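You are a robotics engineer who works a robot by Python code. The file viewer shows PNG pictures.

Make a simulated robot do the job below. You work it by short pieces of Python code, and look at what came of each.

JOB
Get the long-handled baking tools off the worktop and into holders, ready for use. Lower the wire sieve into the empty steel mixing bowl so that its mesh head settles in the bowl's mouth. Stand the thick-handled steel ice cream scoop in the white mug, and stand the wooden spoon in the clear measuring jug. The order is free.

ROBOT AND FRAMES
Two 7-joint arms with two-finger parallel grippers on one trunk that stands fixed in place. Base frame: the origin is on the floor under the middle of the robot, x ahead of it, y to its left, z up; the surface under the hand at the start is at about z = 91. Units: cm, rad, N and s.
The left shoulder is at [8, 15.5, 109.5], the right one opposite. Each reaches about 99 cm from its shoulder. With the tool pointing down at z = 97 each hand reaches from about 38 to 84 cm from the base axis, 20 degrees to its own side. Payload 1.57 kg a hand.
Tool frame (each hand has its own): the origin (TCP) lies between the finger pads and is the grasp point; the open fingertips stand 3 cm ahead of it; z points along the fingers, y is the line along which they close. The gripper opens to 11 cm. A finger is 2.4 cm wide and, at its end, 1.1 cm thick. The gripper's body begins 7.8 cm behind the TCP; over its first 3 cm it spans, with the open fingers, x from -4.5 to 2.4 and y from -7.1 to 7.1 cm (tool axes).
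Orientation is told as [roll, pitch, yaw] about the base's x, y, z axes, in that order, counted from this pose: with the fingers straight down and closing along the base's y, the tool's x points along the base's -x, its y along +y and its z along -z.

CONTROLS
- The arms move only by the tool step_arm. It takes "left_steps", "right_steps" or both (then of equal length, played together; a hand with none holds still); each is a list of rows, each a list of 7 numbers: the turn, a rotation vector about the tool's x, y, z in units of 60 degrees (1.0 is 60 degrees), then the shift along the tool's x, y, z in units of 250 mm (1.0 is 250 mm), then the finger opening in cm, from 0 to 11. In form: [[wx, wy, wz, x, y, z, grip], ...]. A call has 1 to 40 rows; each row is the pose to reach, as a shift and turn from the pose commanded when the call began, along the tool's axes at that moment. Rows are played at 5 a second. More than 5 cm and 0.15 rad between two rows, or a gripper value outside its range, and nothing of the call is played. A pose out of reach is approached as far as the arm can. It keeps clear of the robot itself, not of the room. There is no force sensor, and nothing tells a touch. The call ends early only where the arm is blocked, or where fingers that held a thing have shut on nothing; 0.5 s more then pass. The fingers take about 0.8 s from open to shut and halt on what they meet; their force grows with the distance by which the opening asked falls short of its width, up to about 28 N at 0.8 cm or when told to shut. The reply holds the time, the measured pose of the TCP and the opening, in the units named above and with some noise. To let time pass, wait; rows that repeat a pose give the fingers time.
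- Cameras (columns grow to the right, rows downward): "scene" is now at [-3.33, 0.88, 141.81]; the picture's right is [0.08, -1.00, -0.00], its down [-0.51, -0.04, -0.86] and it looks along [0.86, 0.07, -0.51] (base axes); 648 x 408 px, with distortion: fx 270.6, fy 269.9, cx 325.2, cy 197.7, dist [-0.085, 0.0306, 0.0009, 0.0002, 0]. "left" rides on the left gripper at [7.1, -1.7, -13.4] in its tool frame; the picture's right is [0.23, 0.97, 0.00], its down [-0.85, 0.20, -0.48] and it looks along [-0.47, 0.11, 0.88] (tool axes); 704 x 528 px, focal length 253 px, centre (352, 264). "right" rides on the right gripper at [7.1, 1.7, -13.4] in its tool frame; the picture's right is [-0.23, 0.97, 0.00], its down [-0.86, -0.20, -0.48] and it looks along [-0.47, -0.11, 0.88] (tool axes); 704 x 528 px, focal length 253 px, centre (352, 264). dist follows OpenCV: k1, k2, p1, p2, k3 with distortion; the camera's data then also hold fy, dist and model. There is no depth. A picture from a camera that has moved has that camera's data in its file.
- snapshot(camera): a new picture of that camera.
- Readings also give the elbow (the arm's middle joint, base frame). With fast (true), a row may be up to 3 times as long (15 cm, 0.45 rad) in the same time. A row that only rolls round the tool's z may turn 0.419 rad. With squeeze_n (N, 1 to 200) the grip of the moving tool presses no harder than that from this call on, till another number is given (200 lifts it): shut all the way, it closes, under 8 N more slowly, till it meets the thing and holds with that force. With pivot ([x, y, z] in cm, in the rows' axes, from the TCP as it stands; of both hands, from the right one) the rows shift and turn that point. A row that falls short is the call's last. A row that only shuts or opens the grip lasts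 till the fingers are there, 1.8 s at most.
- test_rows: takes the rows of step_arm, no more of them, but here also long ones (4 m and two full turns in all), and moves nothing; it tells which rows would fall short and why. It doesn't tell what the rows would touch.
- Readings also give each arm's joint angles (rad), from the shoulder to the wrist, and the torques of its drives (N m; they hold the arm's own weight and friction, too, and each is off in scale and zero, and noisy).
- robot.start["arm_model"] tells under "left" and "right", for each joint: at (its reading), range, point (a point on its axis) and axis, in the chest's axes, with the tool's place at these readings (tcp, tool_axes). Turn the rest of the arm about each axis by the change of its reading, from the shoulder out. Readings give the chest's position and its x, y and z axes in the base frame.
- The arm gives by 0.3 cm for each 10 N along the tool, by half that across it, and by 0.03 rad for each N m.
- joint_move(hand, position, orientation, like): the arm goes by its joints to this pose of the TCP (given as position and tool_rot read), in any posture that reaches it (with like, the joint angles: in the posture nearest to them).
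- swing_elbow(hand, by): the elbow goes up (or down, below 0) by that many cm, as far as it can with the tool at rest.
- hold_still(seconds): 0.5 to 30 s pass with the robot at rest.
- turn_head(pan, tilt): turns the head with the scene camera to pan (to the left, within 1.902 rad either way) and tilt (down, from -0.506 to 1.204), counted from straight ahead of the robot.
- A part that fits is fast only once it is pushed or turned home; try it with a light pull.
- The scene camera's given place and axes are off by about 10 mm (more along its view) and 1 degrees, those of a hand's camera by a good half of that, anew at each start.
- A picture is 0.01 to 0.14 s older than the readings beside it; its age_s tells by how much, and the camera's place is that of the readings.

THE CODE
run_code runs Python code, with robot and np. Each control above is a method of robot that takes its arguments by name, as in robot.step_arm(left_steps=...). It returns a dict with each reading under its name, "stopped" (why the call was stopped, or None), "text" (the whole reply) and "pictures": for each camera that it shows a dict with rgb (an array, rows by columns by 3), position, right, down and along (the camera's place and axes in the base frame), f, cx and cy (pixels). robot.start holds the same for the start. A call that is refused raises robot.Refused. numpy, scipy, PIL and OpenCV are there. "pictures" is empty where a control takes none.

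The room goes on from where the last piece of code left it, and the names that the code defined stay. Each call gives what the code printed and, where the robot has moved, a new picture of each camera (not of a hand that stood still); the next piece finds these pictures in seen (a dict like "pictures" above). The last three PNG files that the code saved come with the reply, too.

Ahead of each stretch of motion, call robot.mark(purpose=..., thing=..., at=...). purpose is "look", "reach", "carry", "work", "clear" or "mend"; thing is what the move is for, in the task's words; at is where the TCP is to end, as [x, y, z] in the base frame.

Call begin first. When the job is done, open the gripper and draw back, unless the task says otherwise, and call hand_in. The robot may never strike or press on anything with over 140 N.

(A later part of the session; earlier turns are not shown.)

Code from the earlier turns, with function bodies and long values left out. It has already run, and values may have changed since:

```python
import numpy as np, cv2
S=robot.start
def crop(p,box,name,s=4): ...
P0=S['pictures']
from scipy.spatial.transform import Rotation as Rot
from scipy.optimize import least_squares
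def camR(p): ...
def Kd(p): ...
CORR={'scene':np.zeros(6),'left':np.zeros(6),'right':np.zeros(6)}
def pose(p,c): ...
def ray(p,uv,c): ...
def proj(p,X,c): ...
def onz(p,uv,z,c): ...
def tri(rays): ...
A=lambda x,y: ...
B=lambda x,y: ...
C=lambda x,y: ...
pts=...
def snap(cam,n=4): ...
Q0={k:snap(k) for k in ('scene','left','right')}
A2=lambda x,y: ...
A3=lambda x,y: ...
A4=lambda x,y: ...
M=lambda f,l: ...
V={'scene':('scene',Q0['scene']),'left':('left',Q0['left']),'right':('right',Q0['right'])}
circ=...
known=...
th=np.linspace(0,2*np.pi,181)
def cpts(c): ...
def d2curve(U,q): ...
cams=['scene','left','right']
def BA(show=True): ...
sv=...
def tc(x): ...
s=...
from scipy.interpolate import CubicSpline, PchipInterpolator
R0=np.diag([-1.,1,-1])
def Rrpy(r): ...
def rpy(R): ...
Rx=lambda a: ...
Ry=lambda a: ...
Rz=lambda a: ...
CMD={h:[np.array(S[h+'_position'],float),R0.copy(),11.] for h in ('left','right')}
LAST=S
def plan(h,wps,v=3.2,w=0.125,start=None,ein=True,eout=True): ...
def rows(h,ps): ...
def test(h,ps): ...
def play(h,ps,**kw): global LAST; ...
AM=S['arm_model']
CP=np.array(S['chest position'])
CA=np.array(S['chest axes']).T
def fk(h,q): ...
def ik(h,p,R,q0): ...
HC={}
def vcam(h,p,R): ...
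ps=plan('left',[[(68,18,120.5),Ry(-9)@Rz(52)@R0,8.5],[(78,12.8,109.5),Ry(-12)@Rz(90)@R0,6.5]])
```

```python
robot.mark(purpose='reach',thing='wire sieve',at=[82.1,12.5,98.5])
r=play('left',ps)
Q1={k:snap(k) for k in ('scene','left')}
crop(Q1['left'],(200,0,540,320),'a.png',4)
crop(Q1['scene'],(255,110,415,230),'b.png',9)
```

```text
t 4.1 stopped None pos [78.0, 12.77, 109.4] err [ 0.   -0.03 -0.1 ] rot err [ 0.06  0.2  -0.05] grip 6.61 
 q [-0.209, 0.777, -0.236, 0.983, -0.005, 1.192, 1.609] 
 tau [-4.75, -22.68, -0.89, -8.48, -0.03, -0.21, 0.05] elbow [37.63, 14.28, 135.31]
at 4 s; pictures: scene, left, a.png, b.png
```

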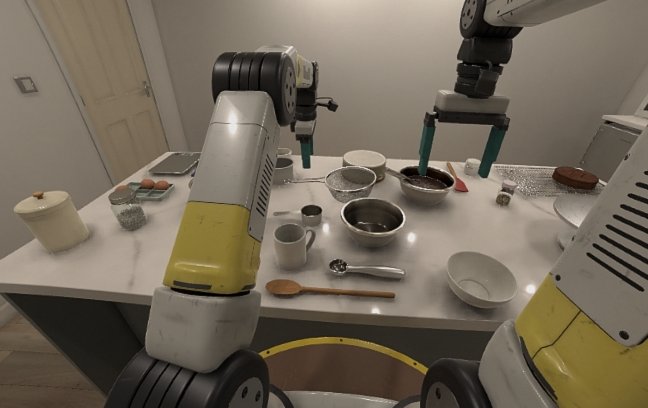

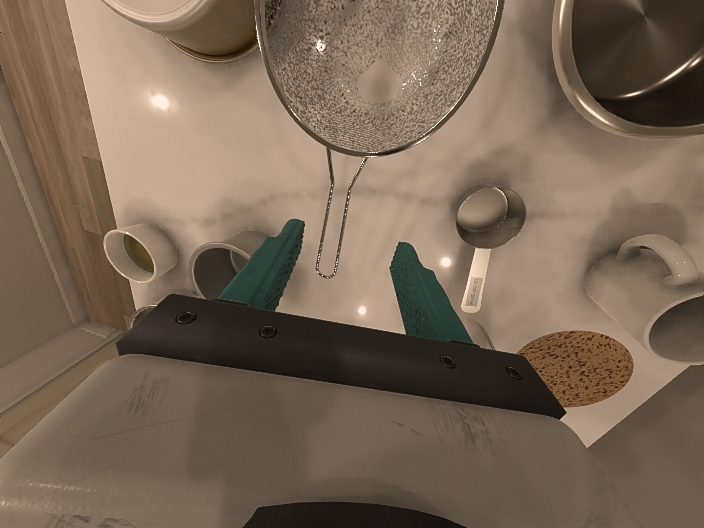

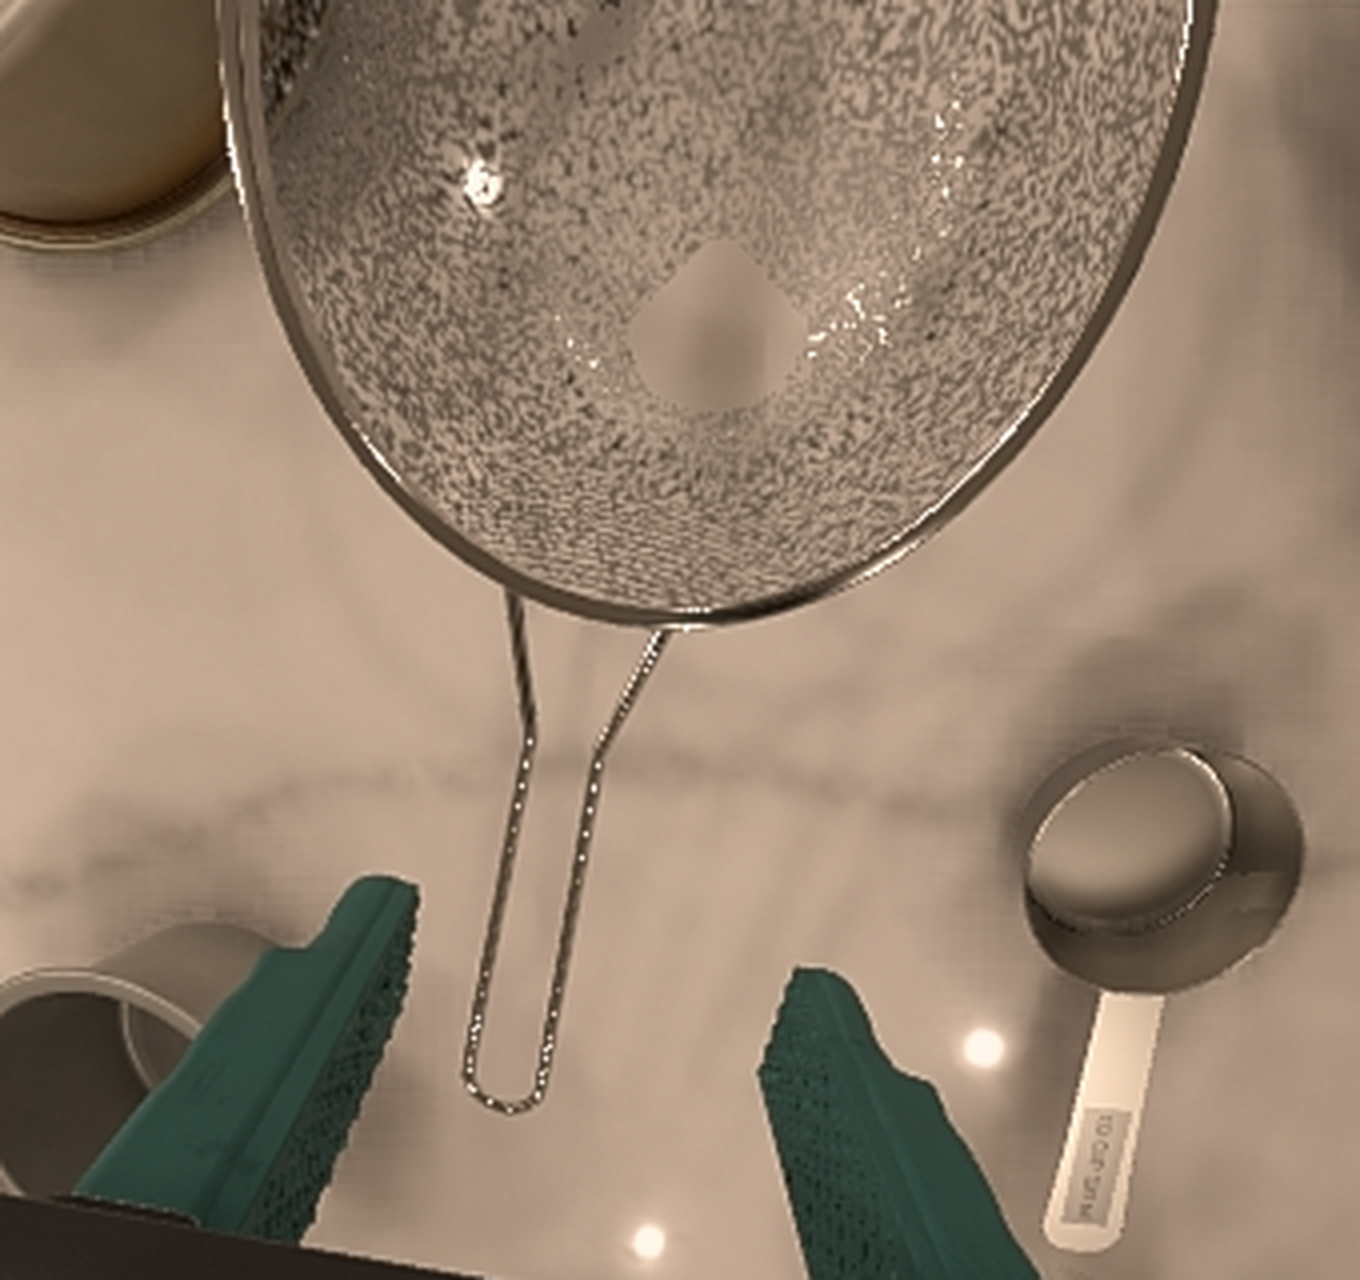

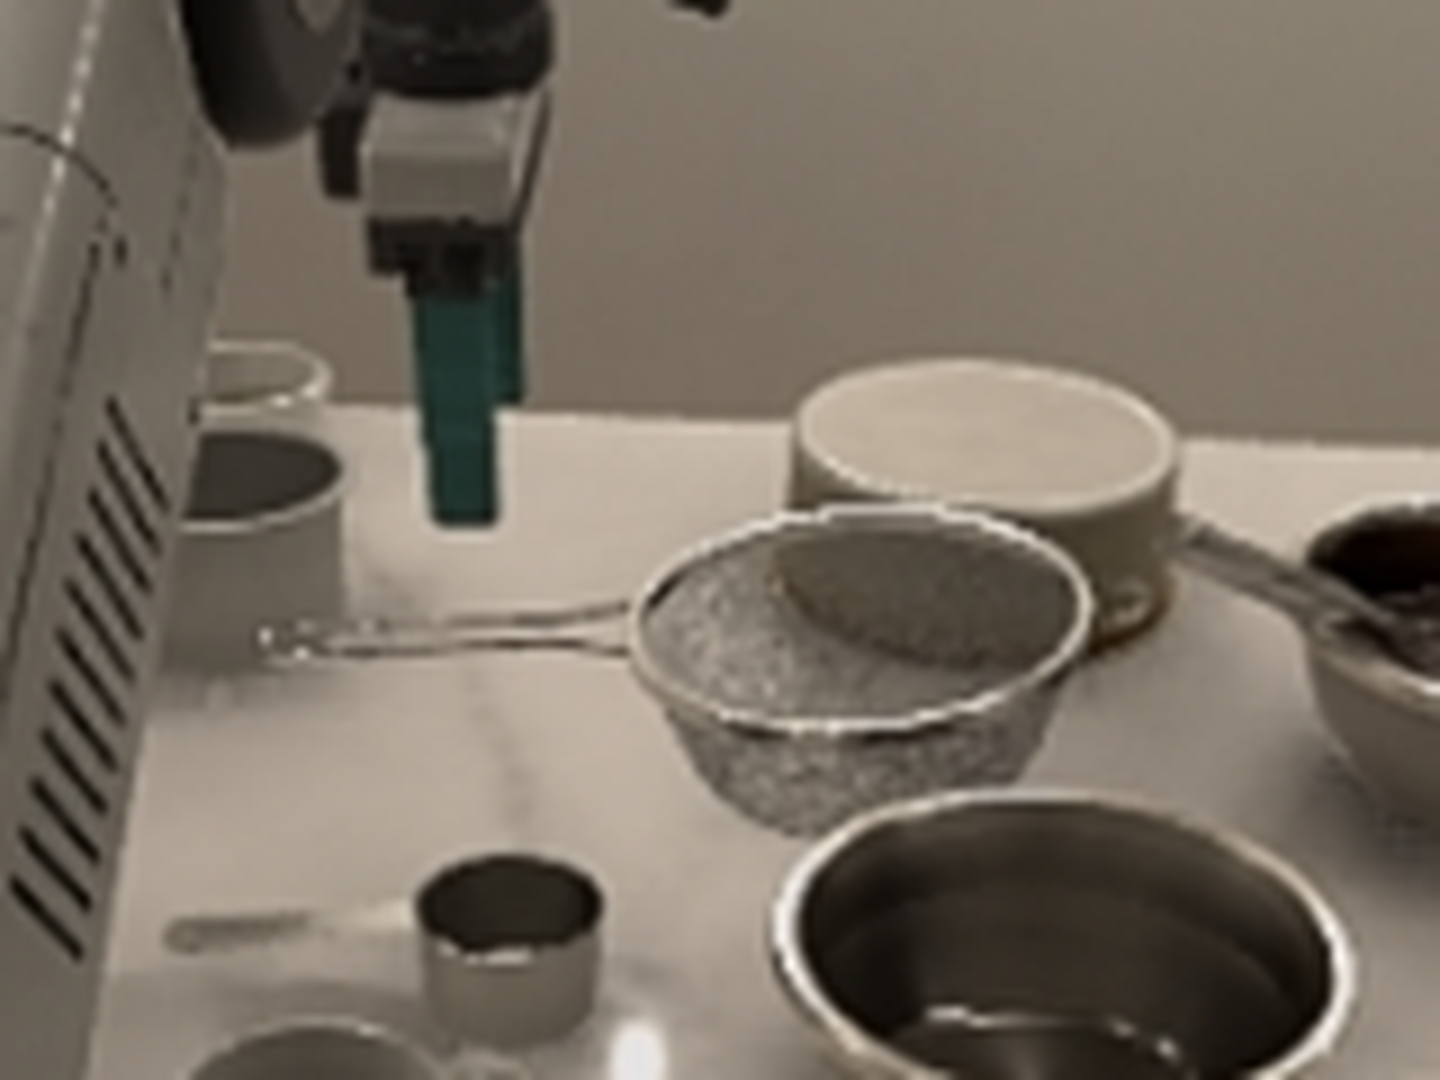

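```python
D=lambda x,y:(200+x/4,y/4); A5=lambda x,y:(255+x/9,110+y/9)
V['left1']=('left',Q1['left']); V['scene1']=('scene',Q1['scene'])
print(Q1['scene']['position'],Q1['scene']['along']-Q0['scene']['along'],r['chest position'],r['chest axes'])
pts['mc_tip']['left1']=D(1082,1252); pts['mc_root']['left1']=D(1133,992); pts['bowl_bottom']['left1']=(644.5,17.5)
circ['cork']['obs']['left1']=[(633.5,365),(620,342),(580,330.3),(545,336),(522,349),(620,390),(570,407)]
circ['bowl']['obs']['left1']=[(561,40),(572,82),(600,115),(650,131),(690,130)]
known.append(('scene1',A5(466,522),list(np.array(r['left_position'])+CMD['left'][1]@np.array([0,3.3+.55,3]))))
PT,CI=BA()
sv=dict(scene1=M(A5,[(636,630),(680,575),(780,528),(890,511),(1000,530),(1065,570),(1085,615),(1055,670),(970,712),(850,729),(730,717),(660,680)]),left1=M(D,[(224,20),(245,200),(305,370),(420,520),(560,600),(690,620),(850,577),(1000,455),(1120,280),(1190,100)]))
s=least_squares(lambda x:np.concatenate([d2curve(proj(V[k][1],tc(x),CORR[V[k][0]]),q) for k,q in sv.items()]),[82,-1,99,8,0,0]); print('sieve',s.x[:4],np.degrees(s.x[4:]),s.fun); SV=s.x
def T(**o): return tri([ray(V[k][1],uv,CORR[V[k][0]]) for k,uv in o.items()])
print('tip',T(scene1=A5(264,641),left1=D(505,1108)))
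print('root far',T(scene1=A5(630,605),left1=D(510,592)))
print('root near',T(scene1=A5(630,652),left1=D(665,630)))
for n,uv,z in [('waist far',D(530,740),98),('waist near',D(598,757),98),('end far',D(468,1075),96.9),('end near',D(542,1092),96.9)]: print(n,onz(Q1['left'],uv,z,CORR['left']))
print('bottom',onz(Q1['left'],D(718,330),91,CORR['left']))
pl=np.array(r['left_position']);Rl=Rrpy(r['left_tool_rot'])
print((proj(Q1['left'],pl+np.array([[1,3.3,3],[1,-3.3,3],[-1,3.3,3],[-1,-3.3,3]])@Rl.T,CORR['left'])-[200,0])*4)
```

```text
[ -3.26   0.83 141.82] [-0. -0. -0.] [8.37, -0.04, 109.5] [[1.0, 0.0, -0.0032], [0.0, 1.0, 0.0002], [0.0032, -0.0002, 1.0]]
rms 0.5989800455519282
scene [-0.56  0.09 -0.17] [ 0.08 -0.68  0.97]
left [ 0.09 -0.    0.  ] [-0.02 -0.18 -0.15]
right [ 0.35 -0.18  0.02] [-0.16  0.49  0.29]
spoon_end [ 39.49 -11.77  91.38]
spoon_neck [39.4   9.69 91.76]
scoop_end [ 45.64 -14.85  92.39]
scoop_neck [46.13 -0.74 92.81]
scoop_head [46.15  1.48 93.  ]
mc_tip [63.7  22.11 95.07]
mc_root [65.93 13.89 95.02]
sv_tip [81.95 22.67 96.5 ]
sv_hook [ 82.52 -12.06  99.72]
spout [ 62.3   23.04 105.86]
bowl_bottom [61.72 -7.16 91.35]
mug [ 48.68  13.66 100.42   3.78]
bowl [61.79 -7.44 98.1   8.77]
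jug [ 61.91  30.02 105.66   5.84]
cork [45.68 29.04 91.14  7.48]
[ 0.72  0.35  0.7   0.1  -0.3  -0.41  0.39 -0.32  0.95  0.12]
sieve [82.38 -0.87 98.84  8.86] [-5.41 -0.3 ] [-0.92 -1.07 -0.12  0.65  0.4  -0.13 -0.27  0.13  0.19  0.02  0.07 -0.51
 -0.52  0.1   0.66  0.31 -0.47  0.15  0.57 -0.5  -0.26  0.4 ]
tip (array([81.88, 22.38, 96.83]), [0.06, 0.06])
root far (array([84.06,  8.03, 97.99]), [0.01, 0.01])
root near (array([80.35,  7.83, 97.87]), [0.11, 0.11])
waist far [82.95 11.15 98.  ]
waist near [81.2 11.1 98. ]
end far [83.18 21.53 96.9 ]
end near [80.85 21.32 96.9 ]
bottom [81.75  1.24 91.  ]
[[ 812.56  959.19]
 [ 438.79  877.03]
 [ 777.89 1056.89]
 [ 422.11  982.77]]
at 4 s; pictures: none, as the robot has not moved
```

```python
Rg=Rx(-5)@Ry(-5)@Rz(90)@R0
ps=plan('left',[[(80.9,12.55,103.5),Rx(-3)@Ry(-8.5)@Rz(90)@R0,6],[(82.0,12.3,98.25),Rg,5.2]],v=2.2)
t=robot.test_rows(left_steps=rows('left',ps)); print(t['text'])
if 'every row' in t['text']:
    ps+= [[ps[-1][0],Rg,0.]]
    r=play('left',ps)
    Q2={k:snap(k) for k in ('scene','left')}
    crop(Q2['left'],(200,0,540,360),'a.png',3)
    crop(Q2['scene'],(255,110,415,230),'b.png',9)
```

```text
every row is in reach
t 6.5 stopped None pos [81.93, 12.4, 98.17] err [-0.07  0.1  -0.08] rot err [ 0.13  0.24 -0.07] grip 0.0 
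 q [-0.096, 1.098, -0.176, 0.637, 0.082, 1.326, 1.574] 
 tau [-4.68, -26.09, -0.23, -8.07, 0.06, 0.04, 0.01] elbow [44.59, 14.88, 124.39]
at 7 s; pictures: scene, left, a.png, b.png
```

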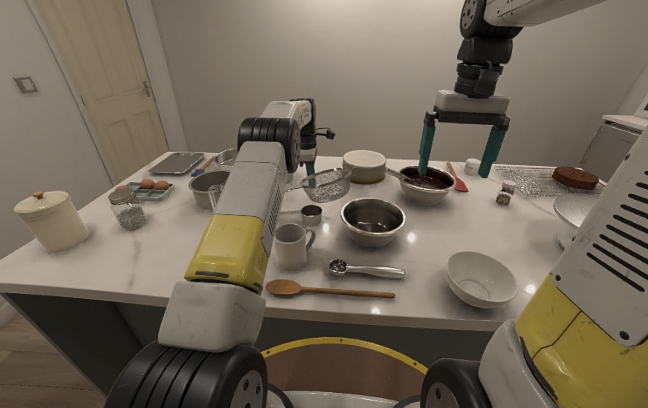

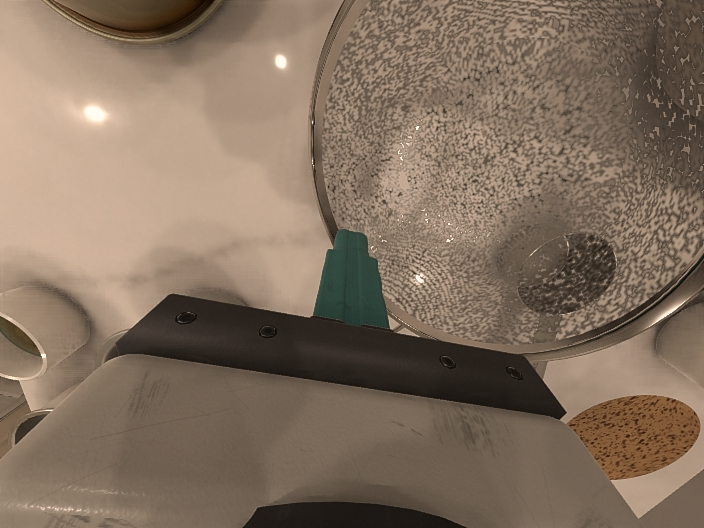

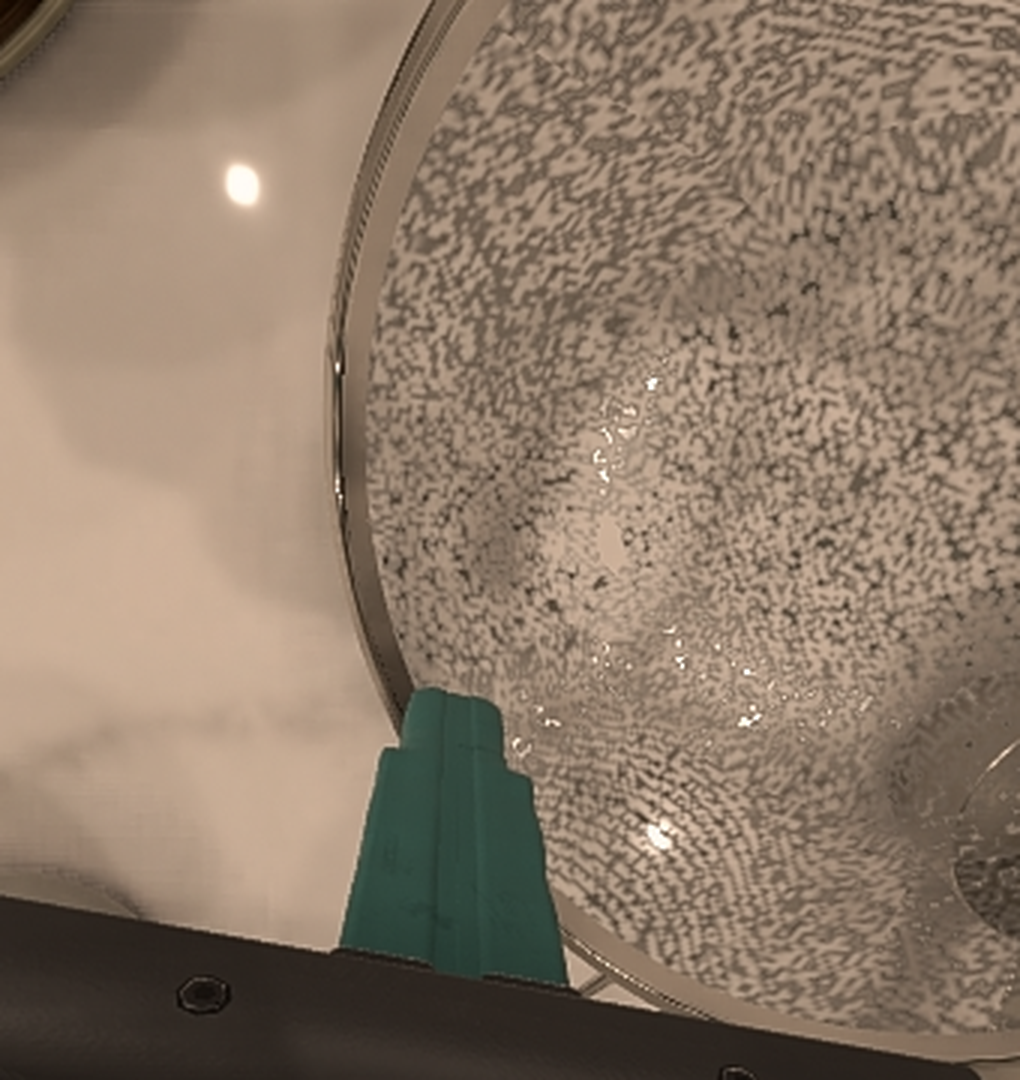

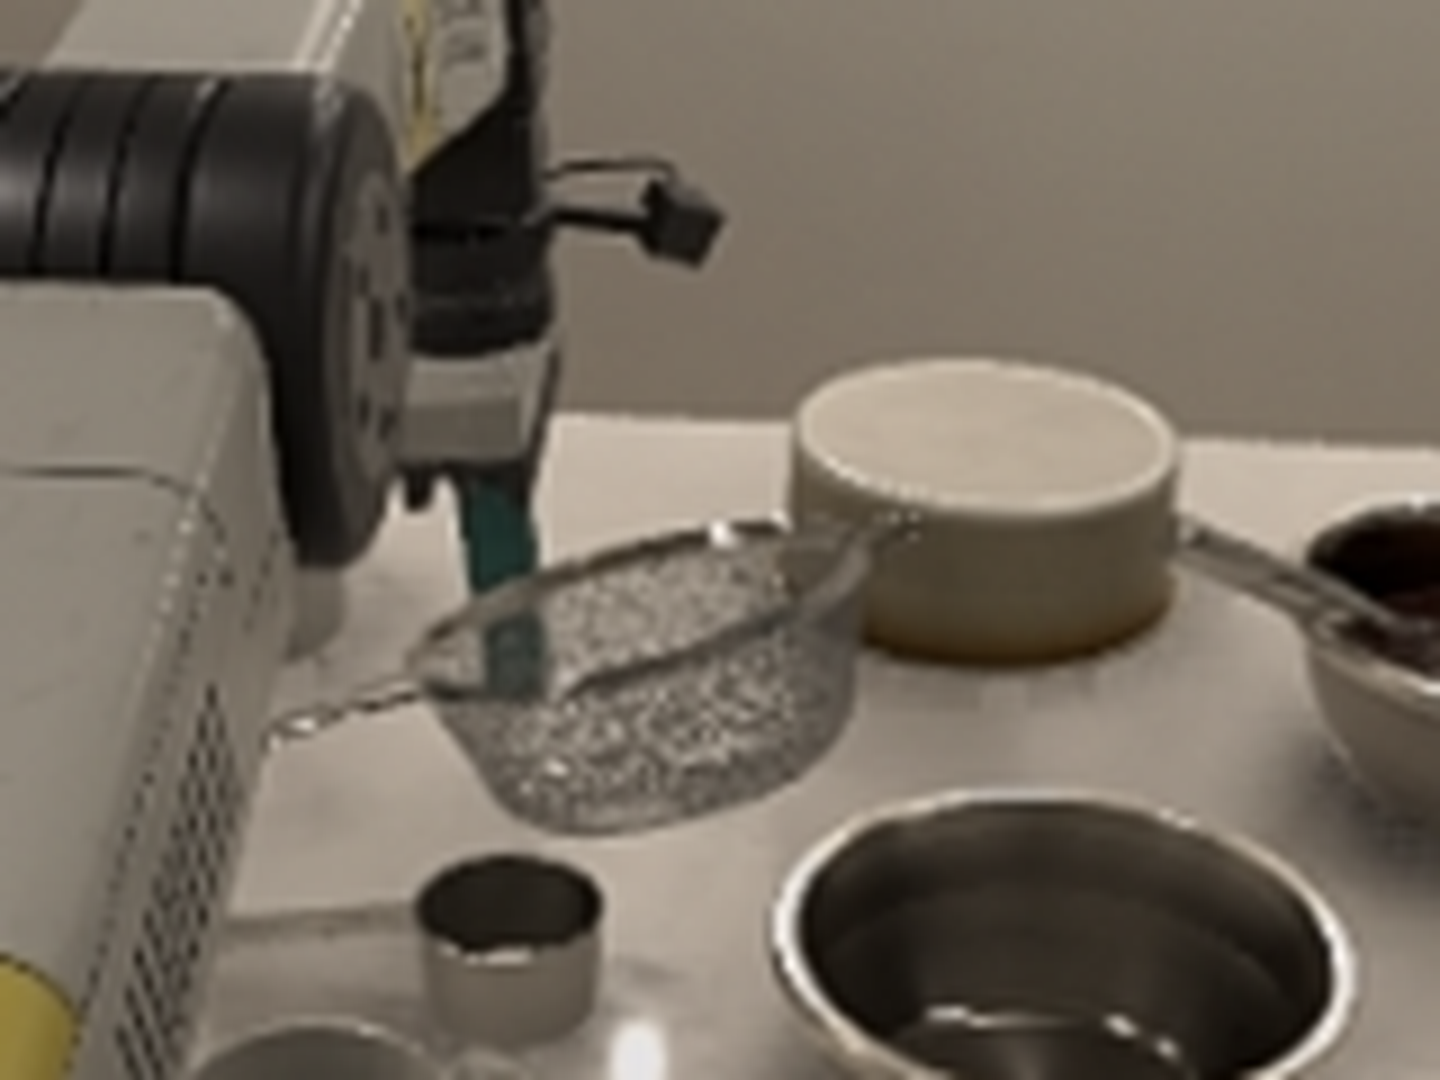

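```python
a=robot.snapshot(camera='left'); print(a['text'])
Q3={k:snap(k,2) for k in ('scene','left','right')}
a=robot.snapshot(camera='left'); print(a['time_s'])
crop(Q3['left'],(0,0,704,528),'a.png',2)
crop(Q3['scene'],(255,110,415,230),'b.png',9)
crop(r['pictures']['scene'],(255,110,415,230),'c.png',9)
print(np.abs(Q3['left']['rgb'].astype(int)-r['pictures']['left']['rgb']).mean(),np.abs(Q3['left']['rgb'].astype(int)-Q2['left']['rgb']).mean())
```

```text
taken
Traceback (most recent call last):
  File "code10", line 4, in <module>
    a=robot.snapshot(camera='left'); print(a['time_s'])
                                           ~^^^^^^^^^^
KeyError: 'time_s'
at 7 s; pictures: none, as the robot has not moved
```

```python
crop(Q3['left'],(0,0,704,528),'a.png',2)
crop(Q3['scene'],(255,110,415,230),'b.png',9)
crop(Q3['right'],(450,150,704,450),'c.png',4)
print(np.abs(Q3['left']['rgb'].astype(int)-r['pictures']['left']['rgb']).mean(),np.abs(Q3['left']['rgb'].astype(int)-Q2['left']['rgb']).mean())
```

```text
Traceback (most recent call last):
  File "code11", line 5, in <module>
    print(np.abs(Q3['left']['rgb'].astype(int)-r['pictures']['left']['rgb']).mean(),np.abs(Q3['left']['rgb'].astype(int)-Q2['left']['rgb']).mean())
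                                               ~~~~~~~~~~~~~^^^^^^^^
KeyError: 'left'
at 7 s; pictures: a.png, b.png, c.png
```

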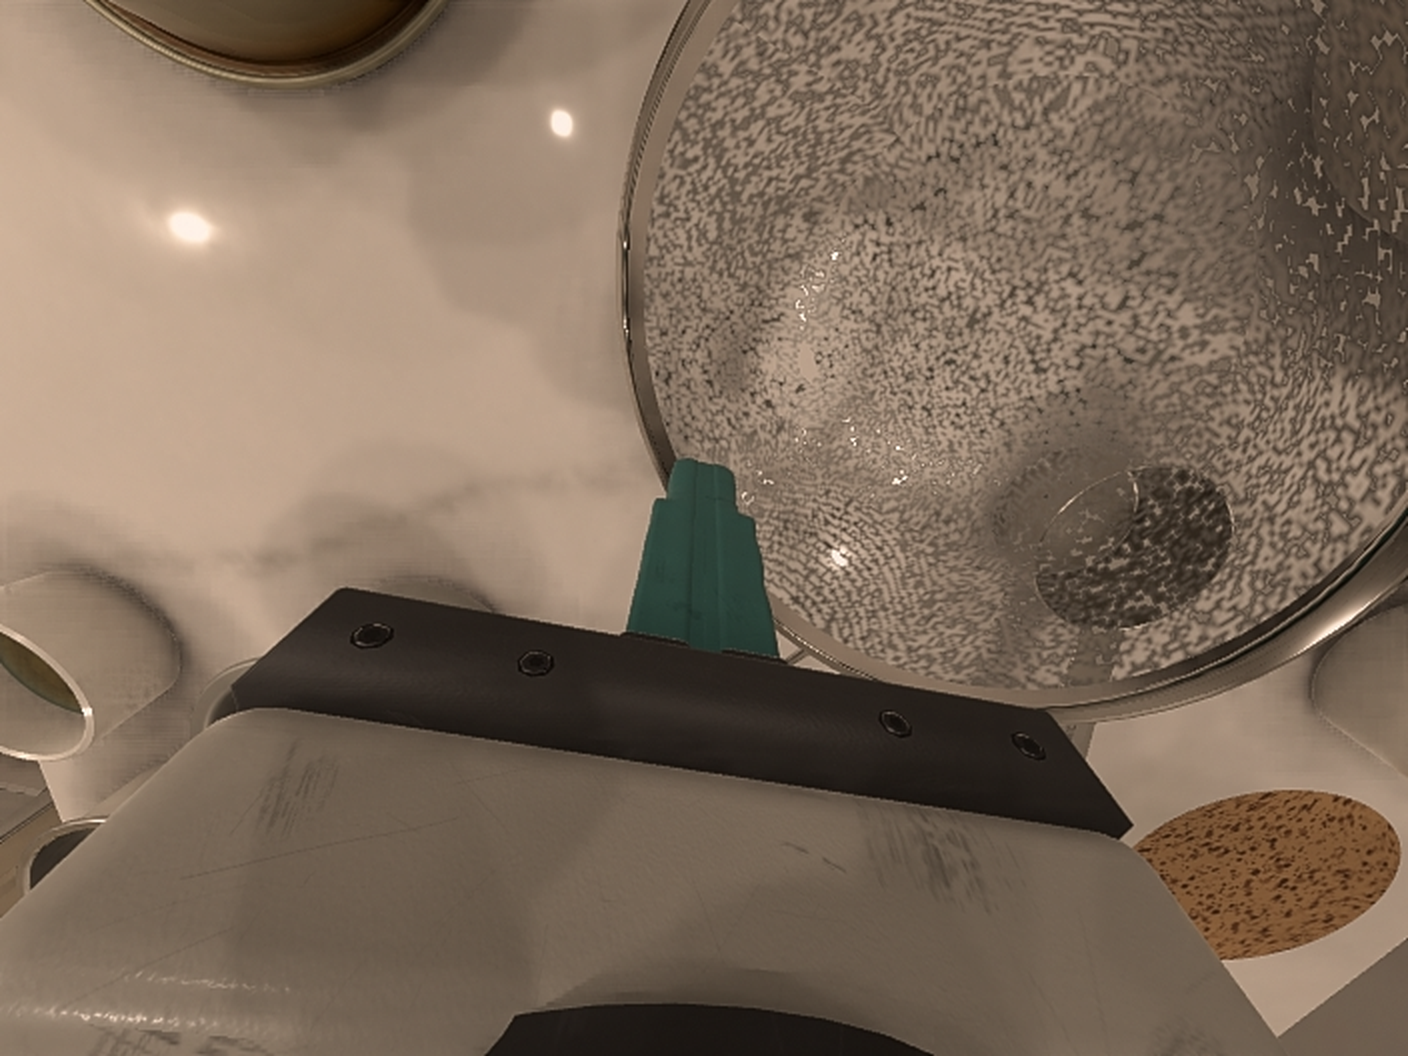

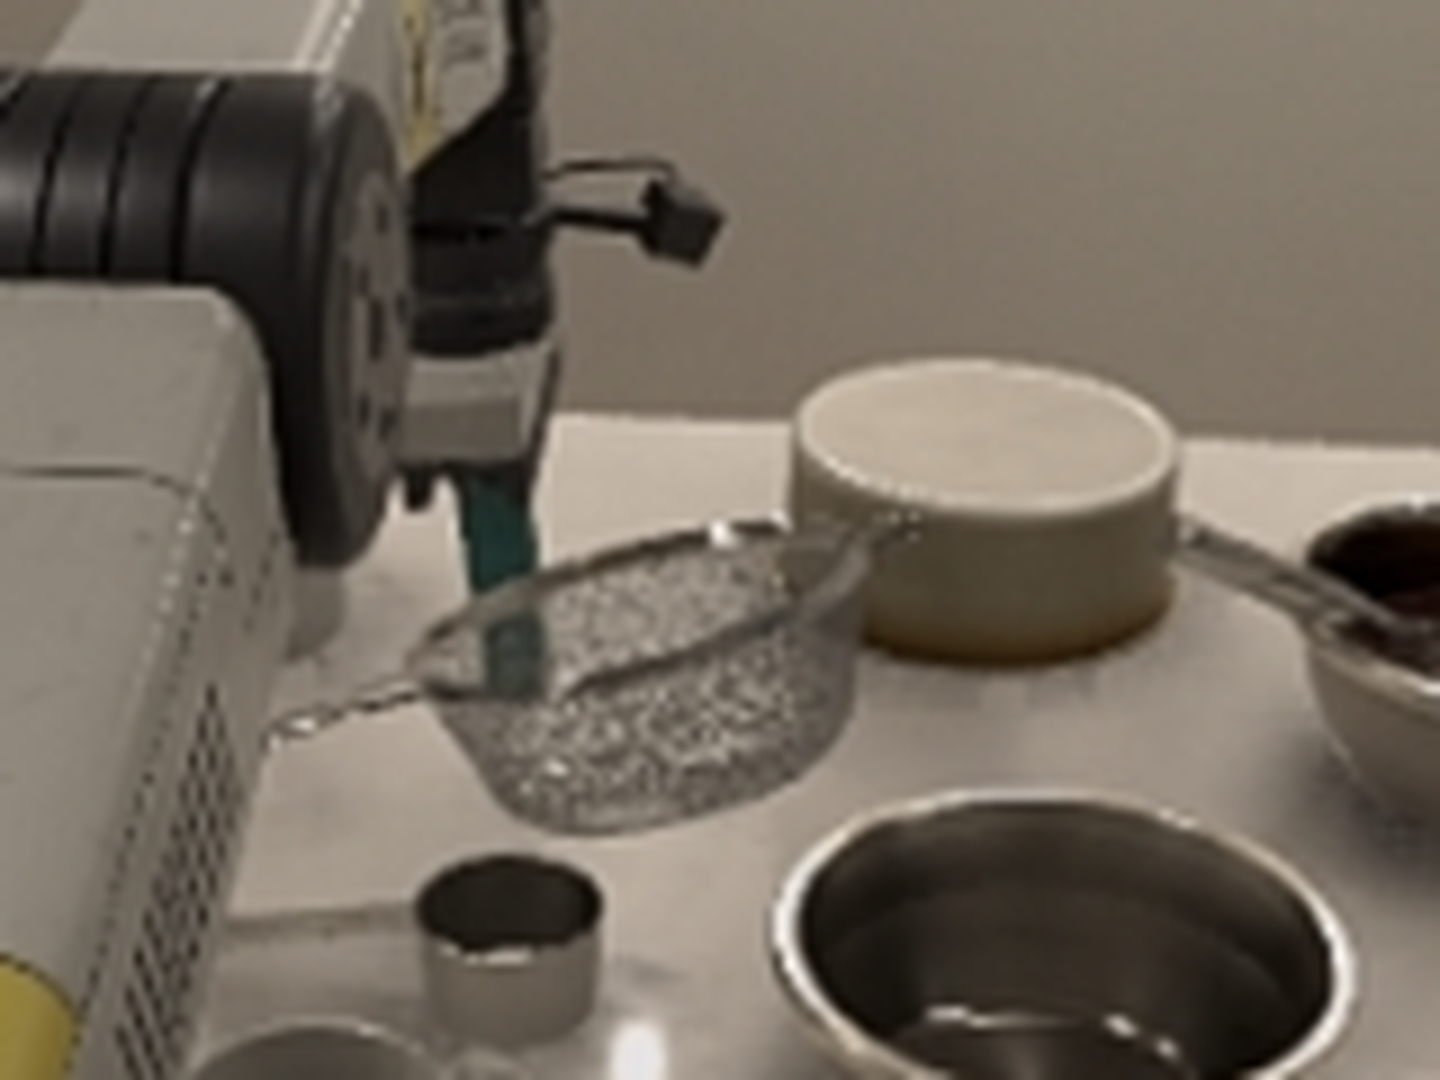

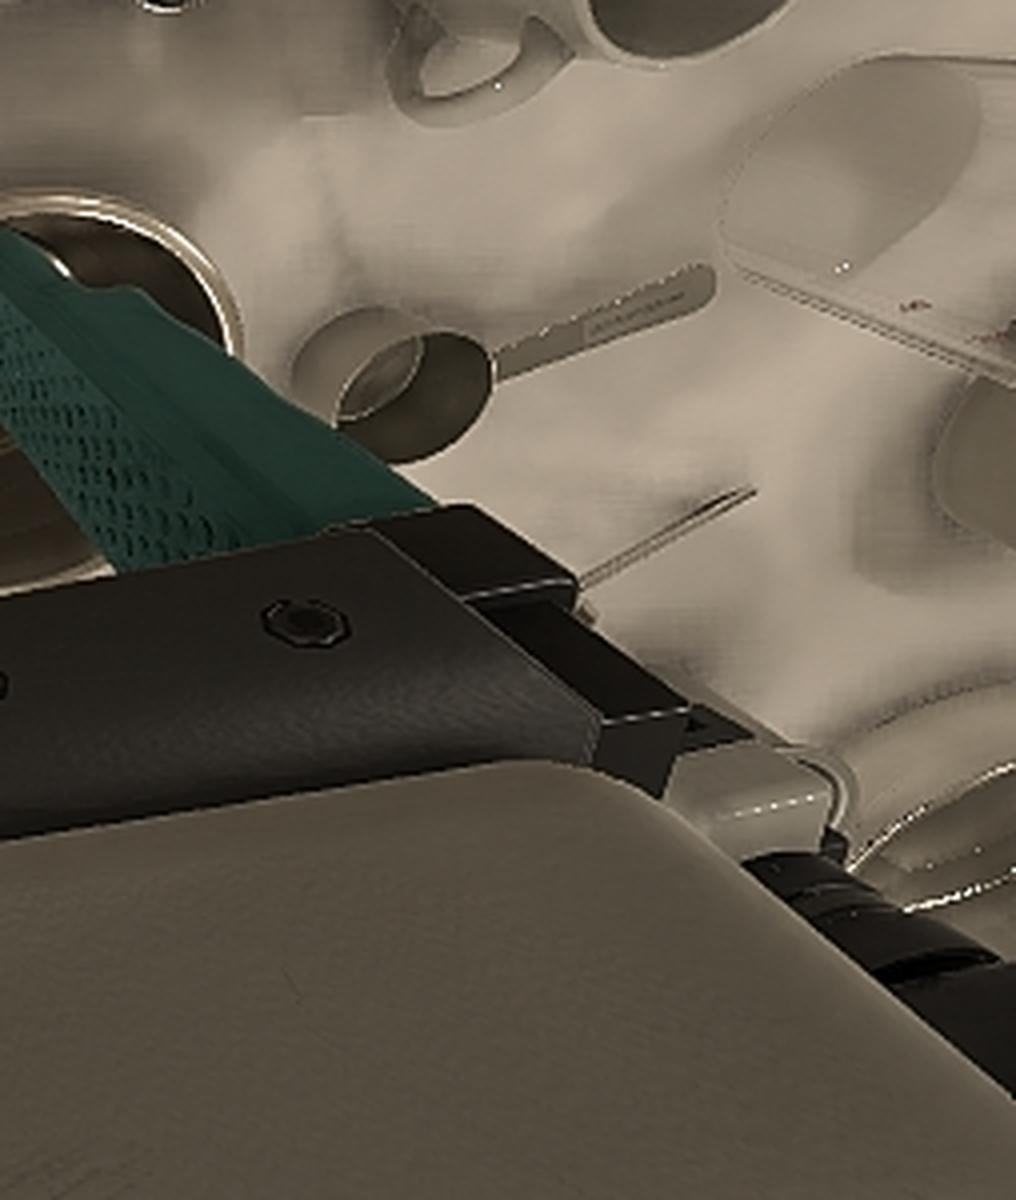

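```python
H=lambda x,y:(x/2,y/2)
V['left3']=('left',Q3['left']); V['scene3']=('scene',Q3['scene']); V['right3']=('right',Q3['right'])
sv=dict(scene3=M(A5,[(412,668),(460,618),(560,570),(660,540),(770,525),(860,535),(835,585),(740,630),(640,668),(560,690),(460,692)]),left3=M(H,[(690,0),(640,120),(622,260),(632,380),(665,475),(790,640),(860,680),(1090,715),(1230,680),(1330,615),(1405,535)]))
for init in ([76,7,99,8.8,-.3,.3],[76,7,99,8.8,-.3,.7],[76,7,99,8.8,-.3,0]):
    s=least_squares(lambda x:np.concatenate([d2curve(proj(V[k][1],tc(x),CORR[V[k][0]]),q)/(1 if 'scene' in k else 3) for k,q in sv.items()]),init); print('sieve',s.x[:4],np.degrees(s.x[4:]),s.cost,s.fun)
    c=tc(s.x); loc=(c-np.array(r['left_position']))@Rrpy(r['left_tool_rot']); i=np.linalg.norm(loc[:,:2],axis=1).argmin(); print(loc[i-4:i+5:2], c[:,2].min())
print(onz(Q3['right'],(450+757/4,150+490/4),91.1,CORR['right']))
print(T(scene3=A5(275,742),right3=(450+757/4,150+490/4)))
```

```text
sieve [79.8   7.49 99.81  8.76] [-20.59  40.39] 2.1985524228409883 [ 0.27  0.4   0.31  0.29  0.46 -0.72 -0.2   0.62  0.25 -0.21  0.31  0.33
  0.2  -0.5  -0.33 -0.55  0.42  0.13  0.08  0.92  0.27 -0.83]
[[-0.19 -1.78  4.55]
 [-0.64 -1.41  4.35]
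 [-1.06 -1.03  4.12]
 [-1.46 -0.64  3.87]
 [-1.82 -0.23  3.6 ]] 93.57519534879614
sieve [79.8   7.49 99.81  8.76] [-20.59  40.39] 2.198552422513592 [ 0.27  0.4   0.31  0.29  0.46 -0.72 -0.2   0.62  0.25 -0.21  0.31  0.33
  0.2  -0.5  -0.33 -0.55  0.42  0.13  0.08  0.92  0.27 -0.83]
[[-0.19 -1.78  4.55]
 [-0.64 -1.41  4.35]
 [-1.06 -1.03  4.12]
 [-1.46 -0.64  3.87]
 [-1.82 -0.23  3.6 ]] 93.57519068745059
sieve [ 77.21   6.63 101.65   8.4 ] [-13.41  10.71] 67.2305372475576 [ 2.14 -0.13  0.21  0.64  0.74  0.51 -1.99 -1.57 -0.2   0.99  1.52  3.16
  1.29 -1.97 -3.58 -4.19  0.23  1.88  4.62  3.81 -0.16 -5.78]
[[ 0.3  -1.17 -0.9 ]
 [-0.1  -0.75 -0.95]
 [-0.48 -0.3  -1.02]
 [-0.82  0.17 -1.1 ]
 [-1.13  0.66 -1.18]] 99.16646575891393
[78.24 30.82 91.1 ]
(array([ 69.57,  19.42, 100.27]), [0.74, 0.74])
at 7 s; pictures: none, as the robot has not moved
```

```python
robot.mark(purpose='mend',thing='wire sieve',at=[76.5,16,110])
ps=plan('left',[[(80.6,12.3,102.5),Rx(-5)@Ry(-7)@Rz(90)@R0,0,.9],[(78.8,13.3,107),Rx(-6)@Ry(-8)@Rz(90)@R0,0,2],[(76.5,16,110),Rx(-8)@Ry(-7)@Rz(90)@R0,4.5,2.2]],v=2.2)
t=robot.test_rows(left_steps=rows('left',ps)); print(t['text'])
if 'every row' in t['text']:
    r=play('left',ps)
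```

```text
every row is in reach
t 9.3 stopped None pos [76.5, 15.95, 109.94] err [ 0.   -0.05 -0.06] rot err [-0.08  0.07  0.23] grip 4.49 
 q [-0.08, 0.775, -0.171, 0.929, 0.106, 1.321, 1.518] 
 tau [-4.33, -22.38, 0.25, -9.17, 0.08, -0.08, 0.09] elbow [38.34, 17.63, 134.88]
at 9 s; pictures: scene, left
```

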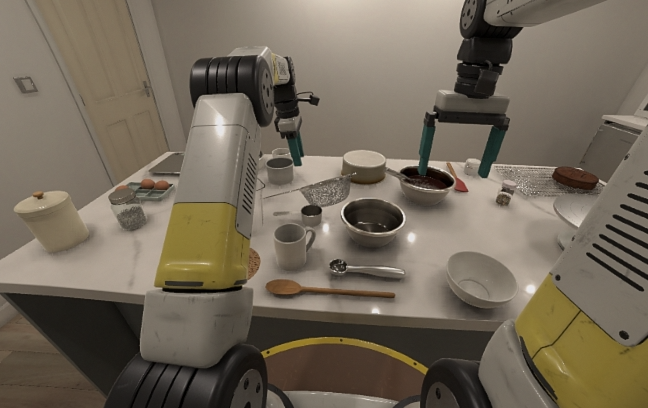

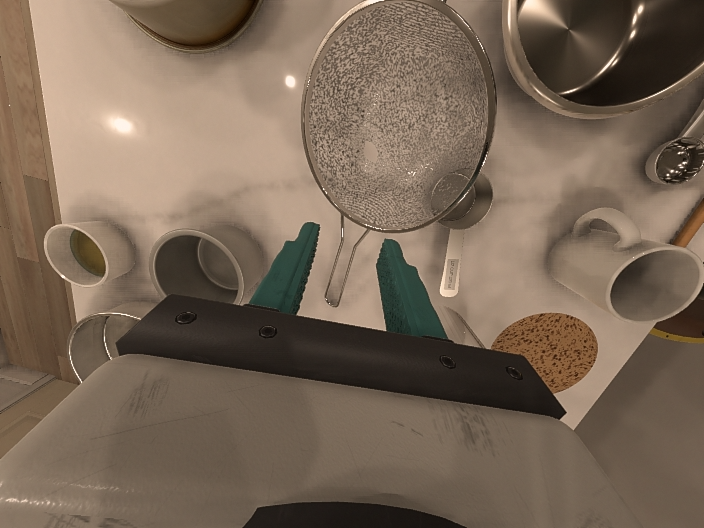

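```python
Q4={k:snap(k,3) for k in ('scene','left','right')}
crop(Q4['left'],(270,0,530,330),'a.png',4)
crop(Q4['scene'],(245,140,375,230),'b.png',11)
crop(Q4['right'],(560,230,680,330),'c.png',8)
print(np.abs(Q4['left']['rgb'].astype(int)-seen['left']['rgb'])[0:230,300:500].mean())
```

```text
4.441463768115942
at 9 s; pictures: a.png, b.png, c.png
```

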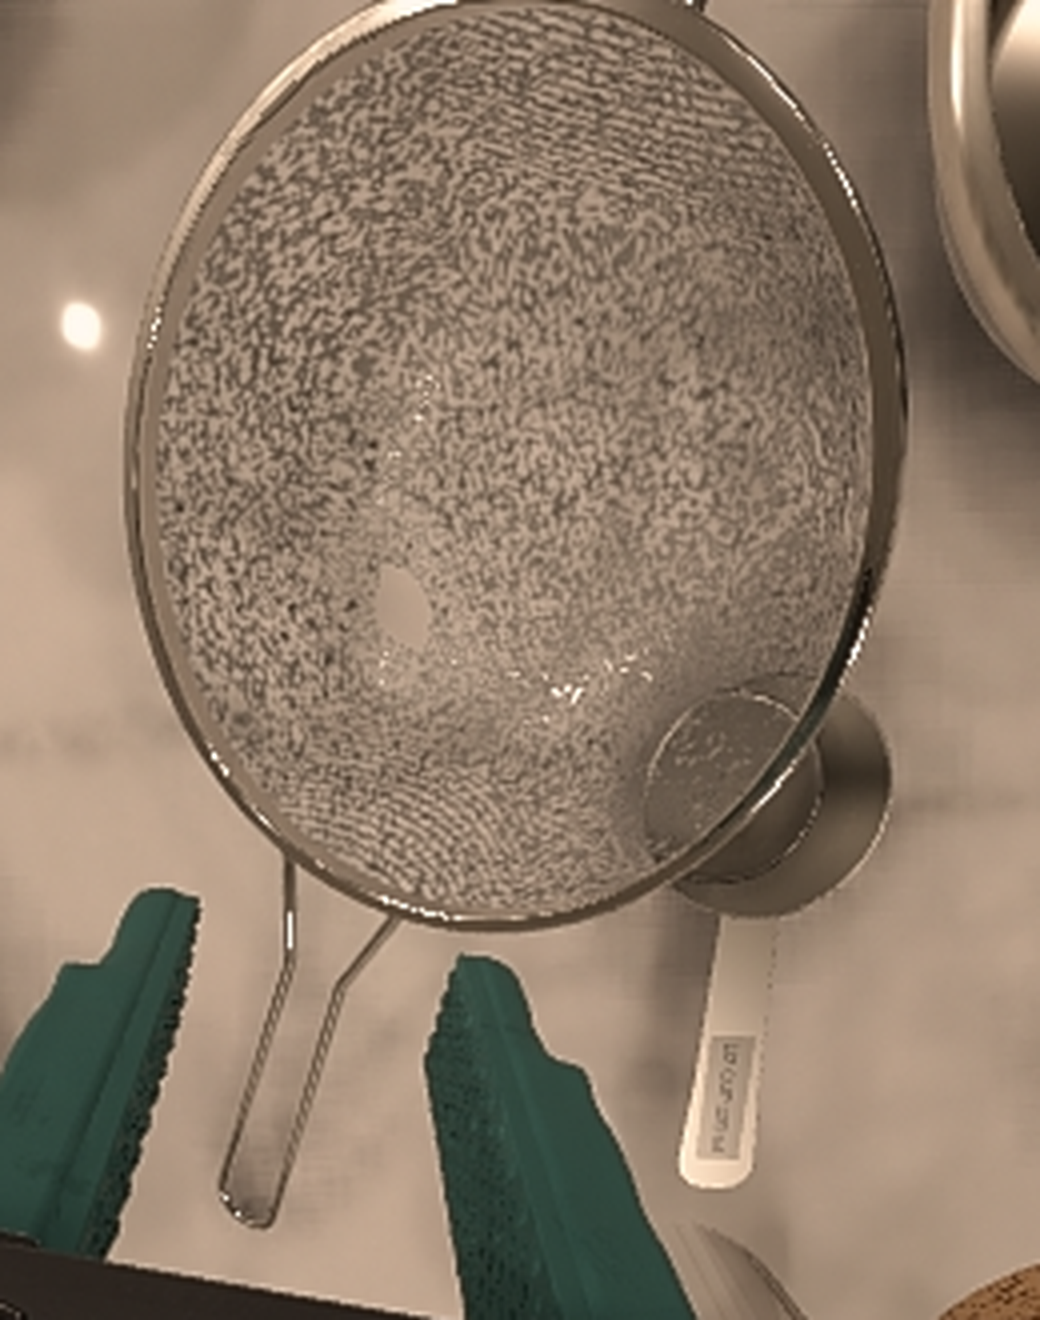

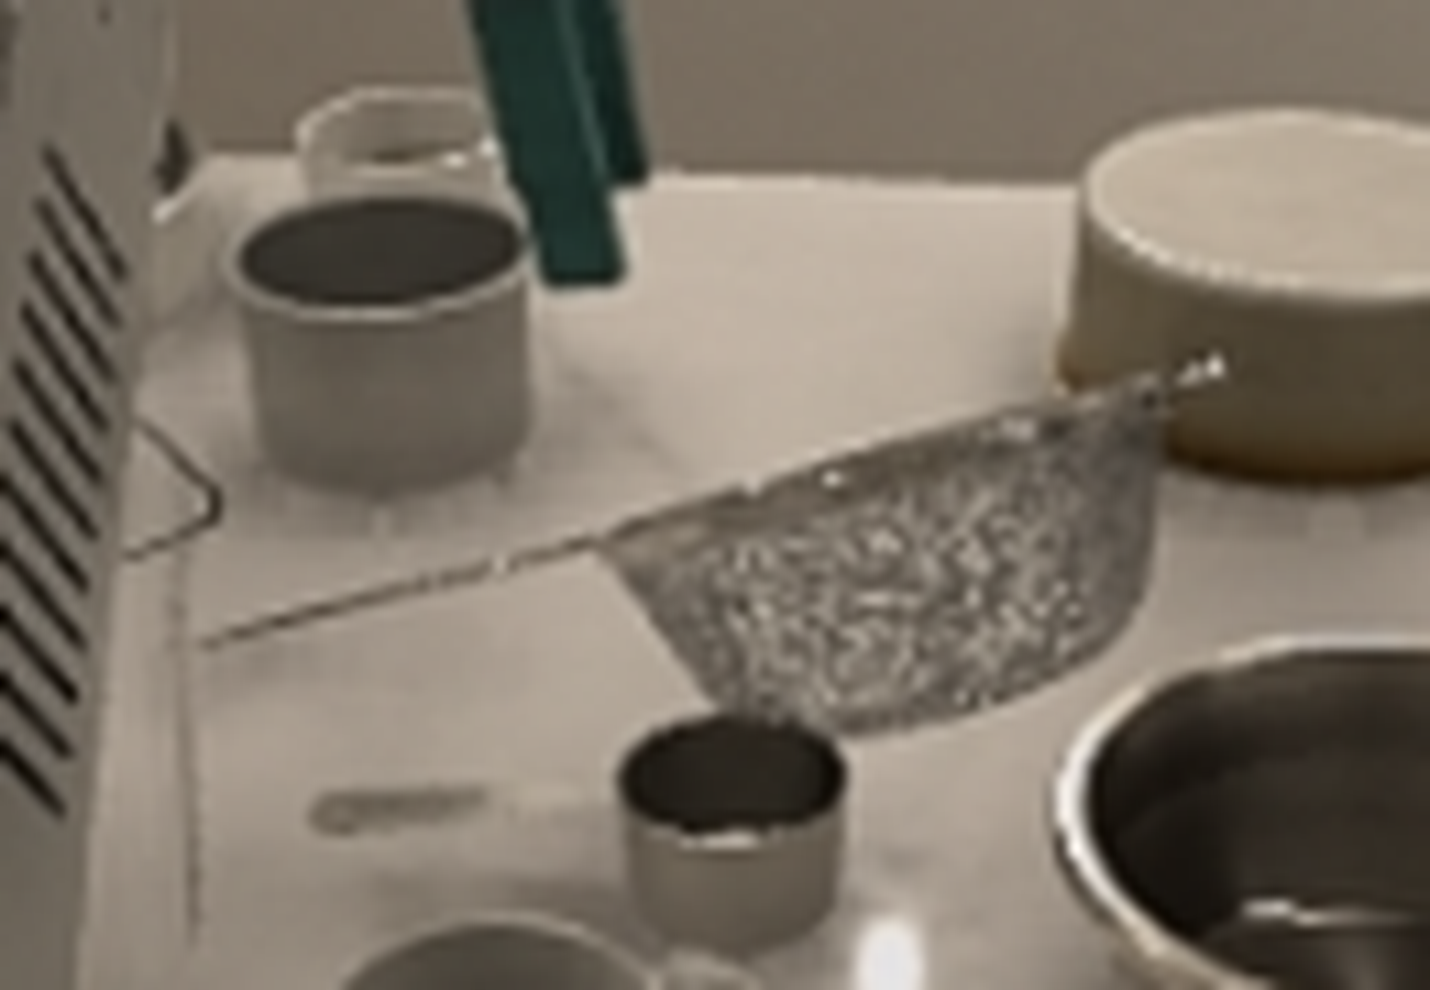

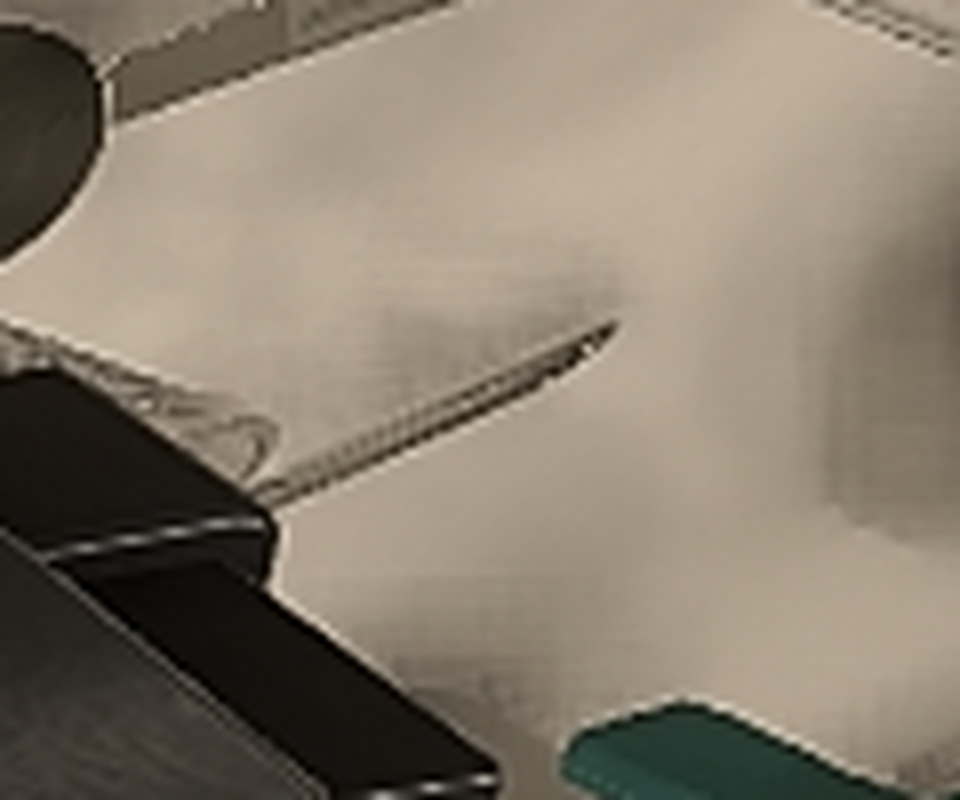

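```python
E=lambda x,y:(270+x/4,y/4); A6=lambda x,y:(245+x/11,140+y/11)
V['left4']=('left',Q4['left']); V['scene4']=('scene',Q4['scene']); V['right4']=('right',Q4['right'])
# model frame: origin rim centre, y along handle, z up
def svm(g):
    Rr,L,dz,yw,ww,wr,hk=g
    return dict(rim=np.c_[Rr*np.cos(th),Rr*np.sin(th),0*th],tip=[0,L,dz],wf=[ww,yw,dz],wn=[-ww,yw,dz],rf=[wr,np.sqrt((Rr+.15)**2-wr**2),dz],rn=[-wr,np.sqrt((Rr+.15)**2-wr**2),dz],hook=[0,-hk,dz])
O1=[('scene1','rim',M(A5,[(636,630),(680,575),(780,528),(890,511),(1000,530),(1065,570),(1085,615),(1055,670),(970,712),(850,727),(730,715),(660,680)])),('left1','rim',M(D,[(224,20),(245,200),(305,370),(420,520),(560,600),(690,620),(850,577),(1000,455),(1120,280),(1190,100)])),
('scene1','tip',A5(264,641)),('left1','tip',D(505,1108)),('scene1','rf',A5(630,605)),('left1','rf',D(510,592)),('scene1','rn',A5(630,652)),('left1','rn',D(665,630)),('left1','wf',D(530,740)),('left1','wn',D(598,757)),('scene1','hook',A5(1148,605))]
O4=[('left4','rim',M(E,[(133,500),(150,330),(225,150),(330,35),(720,22),(830,160),(890,310),(903,430),(870,610),(790,775),(670,885),(500,925),(380,903),(260,825),(170,680)])),
('scene4','rim',M(A6,[(600,538),(700,505),(850,457),(1000,413),(1155,380)])),
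('scene4','tip',A6(200,648)),('left4','tip',E(240,1220)),('right4','tip',(560+610/8,230+335/8)),('left4','rf',E(289,860)),('left4','rn',E(394,918)),('left4','wf',E(290,962)),('left4','wn',E(339,990)),('scene4','hook',A6(1222,366))]
def sres(O,x,g):
    m=svm(g); R=Rot.from_rotvec(x[3:6]).as_matrix(); out=[]
    for k,n,q in O:
        U=proj(V[k][1],np.array(m[n])@R.T+x[:3],CORR[V[k][0]])
        out+=list(d2curve(U,q) if n=='rim' else U[0]-q)
    return out
s=least_squares(lambda x:np.array(sres(O1,x[:6],x[12:])+sres(O4,x[6:12],x[12:])),[82.3,-.9,98.8,-.1,0,0,78,7,99.5,-.33,.47,0,8.7,23.5,-.3,12,.9,1.85,11.2],loss='soft_l1')
G=s.x[12:]; X4=s.x[6:12]; RS=Rot.from_rotvec(X4[3:]).as_matrix()
print(s.x[:3],np.degrees(s.x[3:6]),'\n',X4[:3],np.degrees(X4[3:]),'\n',G,np.sqrt(np.mean(s.fun**2)));print(RS)
for n in ('tip','wf','wn','hook'): print(n,RS@svm(G)[n]+X4[:3])
# silhouette -> profile
t0,v0=ray(Q4['scene'],A6(880,450),CORR['scene']); nn=v0-RS[:,2]*(v0@RS[:,2])
for q in [(600,550),(650,620),(700,690),(850,738),(950,720),(1040,685),(1110,645),(1148,590),(1157,500),(1162,400)]:
    t,v=ray(Q4['scene'],A6(*q),CORR['scene']); X=t+v*((X4[:3]-t)@nn)/(v@nn); l=RS.T@(X-X4[:3]); print(q,round(np.hypot(*l[:2])*np.sign(l[1]),2),round(l[2],2))
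print('contact',onz(Q4['left'],E(402,608),90.9,CORR['left']),RS.T@(onz(Q4['left'],E(402,608),90.9,CORR['left'])-X4[:3]))
```

```text
[82.36 -0.83 98.86] [-5.63 -0.44  1.11] 
 [77.01  7.47 99.9 ] [-19.97  23.64  -6.19] 
 [ 8.85 23.52  0.03 12.04  0.88  1.82 10.95] 0.5805369806098148
[[ 0.91  0.03  0.41]
 [-0.17  0.94  0.31]
 [-0.37 -0.35  0.86]]
tip [77.78 29.48 91.63]
wf [78.21 18.59 95.35]
wn [76.61 18.89 96.01]
hook [ 76.66  -2.76 103.79]
(600, 550) 8.86 -0.34
(650, 620) 8.0 -2.79
(700, 690) 7.13 -5.25
(850, 738) 3.16 -7.89
(950, 720) 0.09 -8.19
(1040, 685) -2.82 -7.9
(1110, 645) -5.19 -7.31
(1148, 590) -6.74 -6.01
(1157, 500) -7.73 -3.45
(1162, 400) -8.68 -0.58
contact [77.8   8.12 90.9 ] [ 3.98  3.81 -7.2 ]
at 9 s; pictures: none, as the robot has not moved
```

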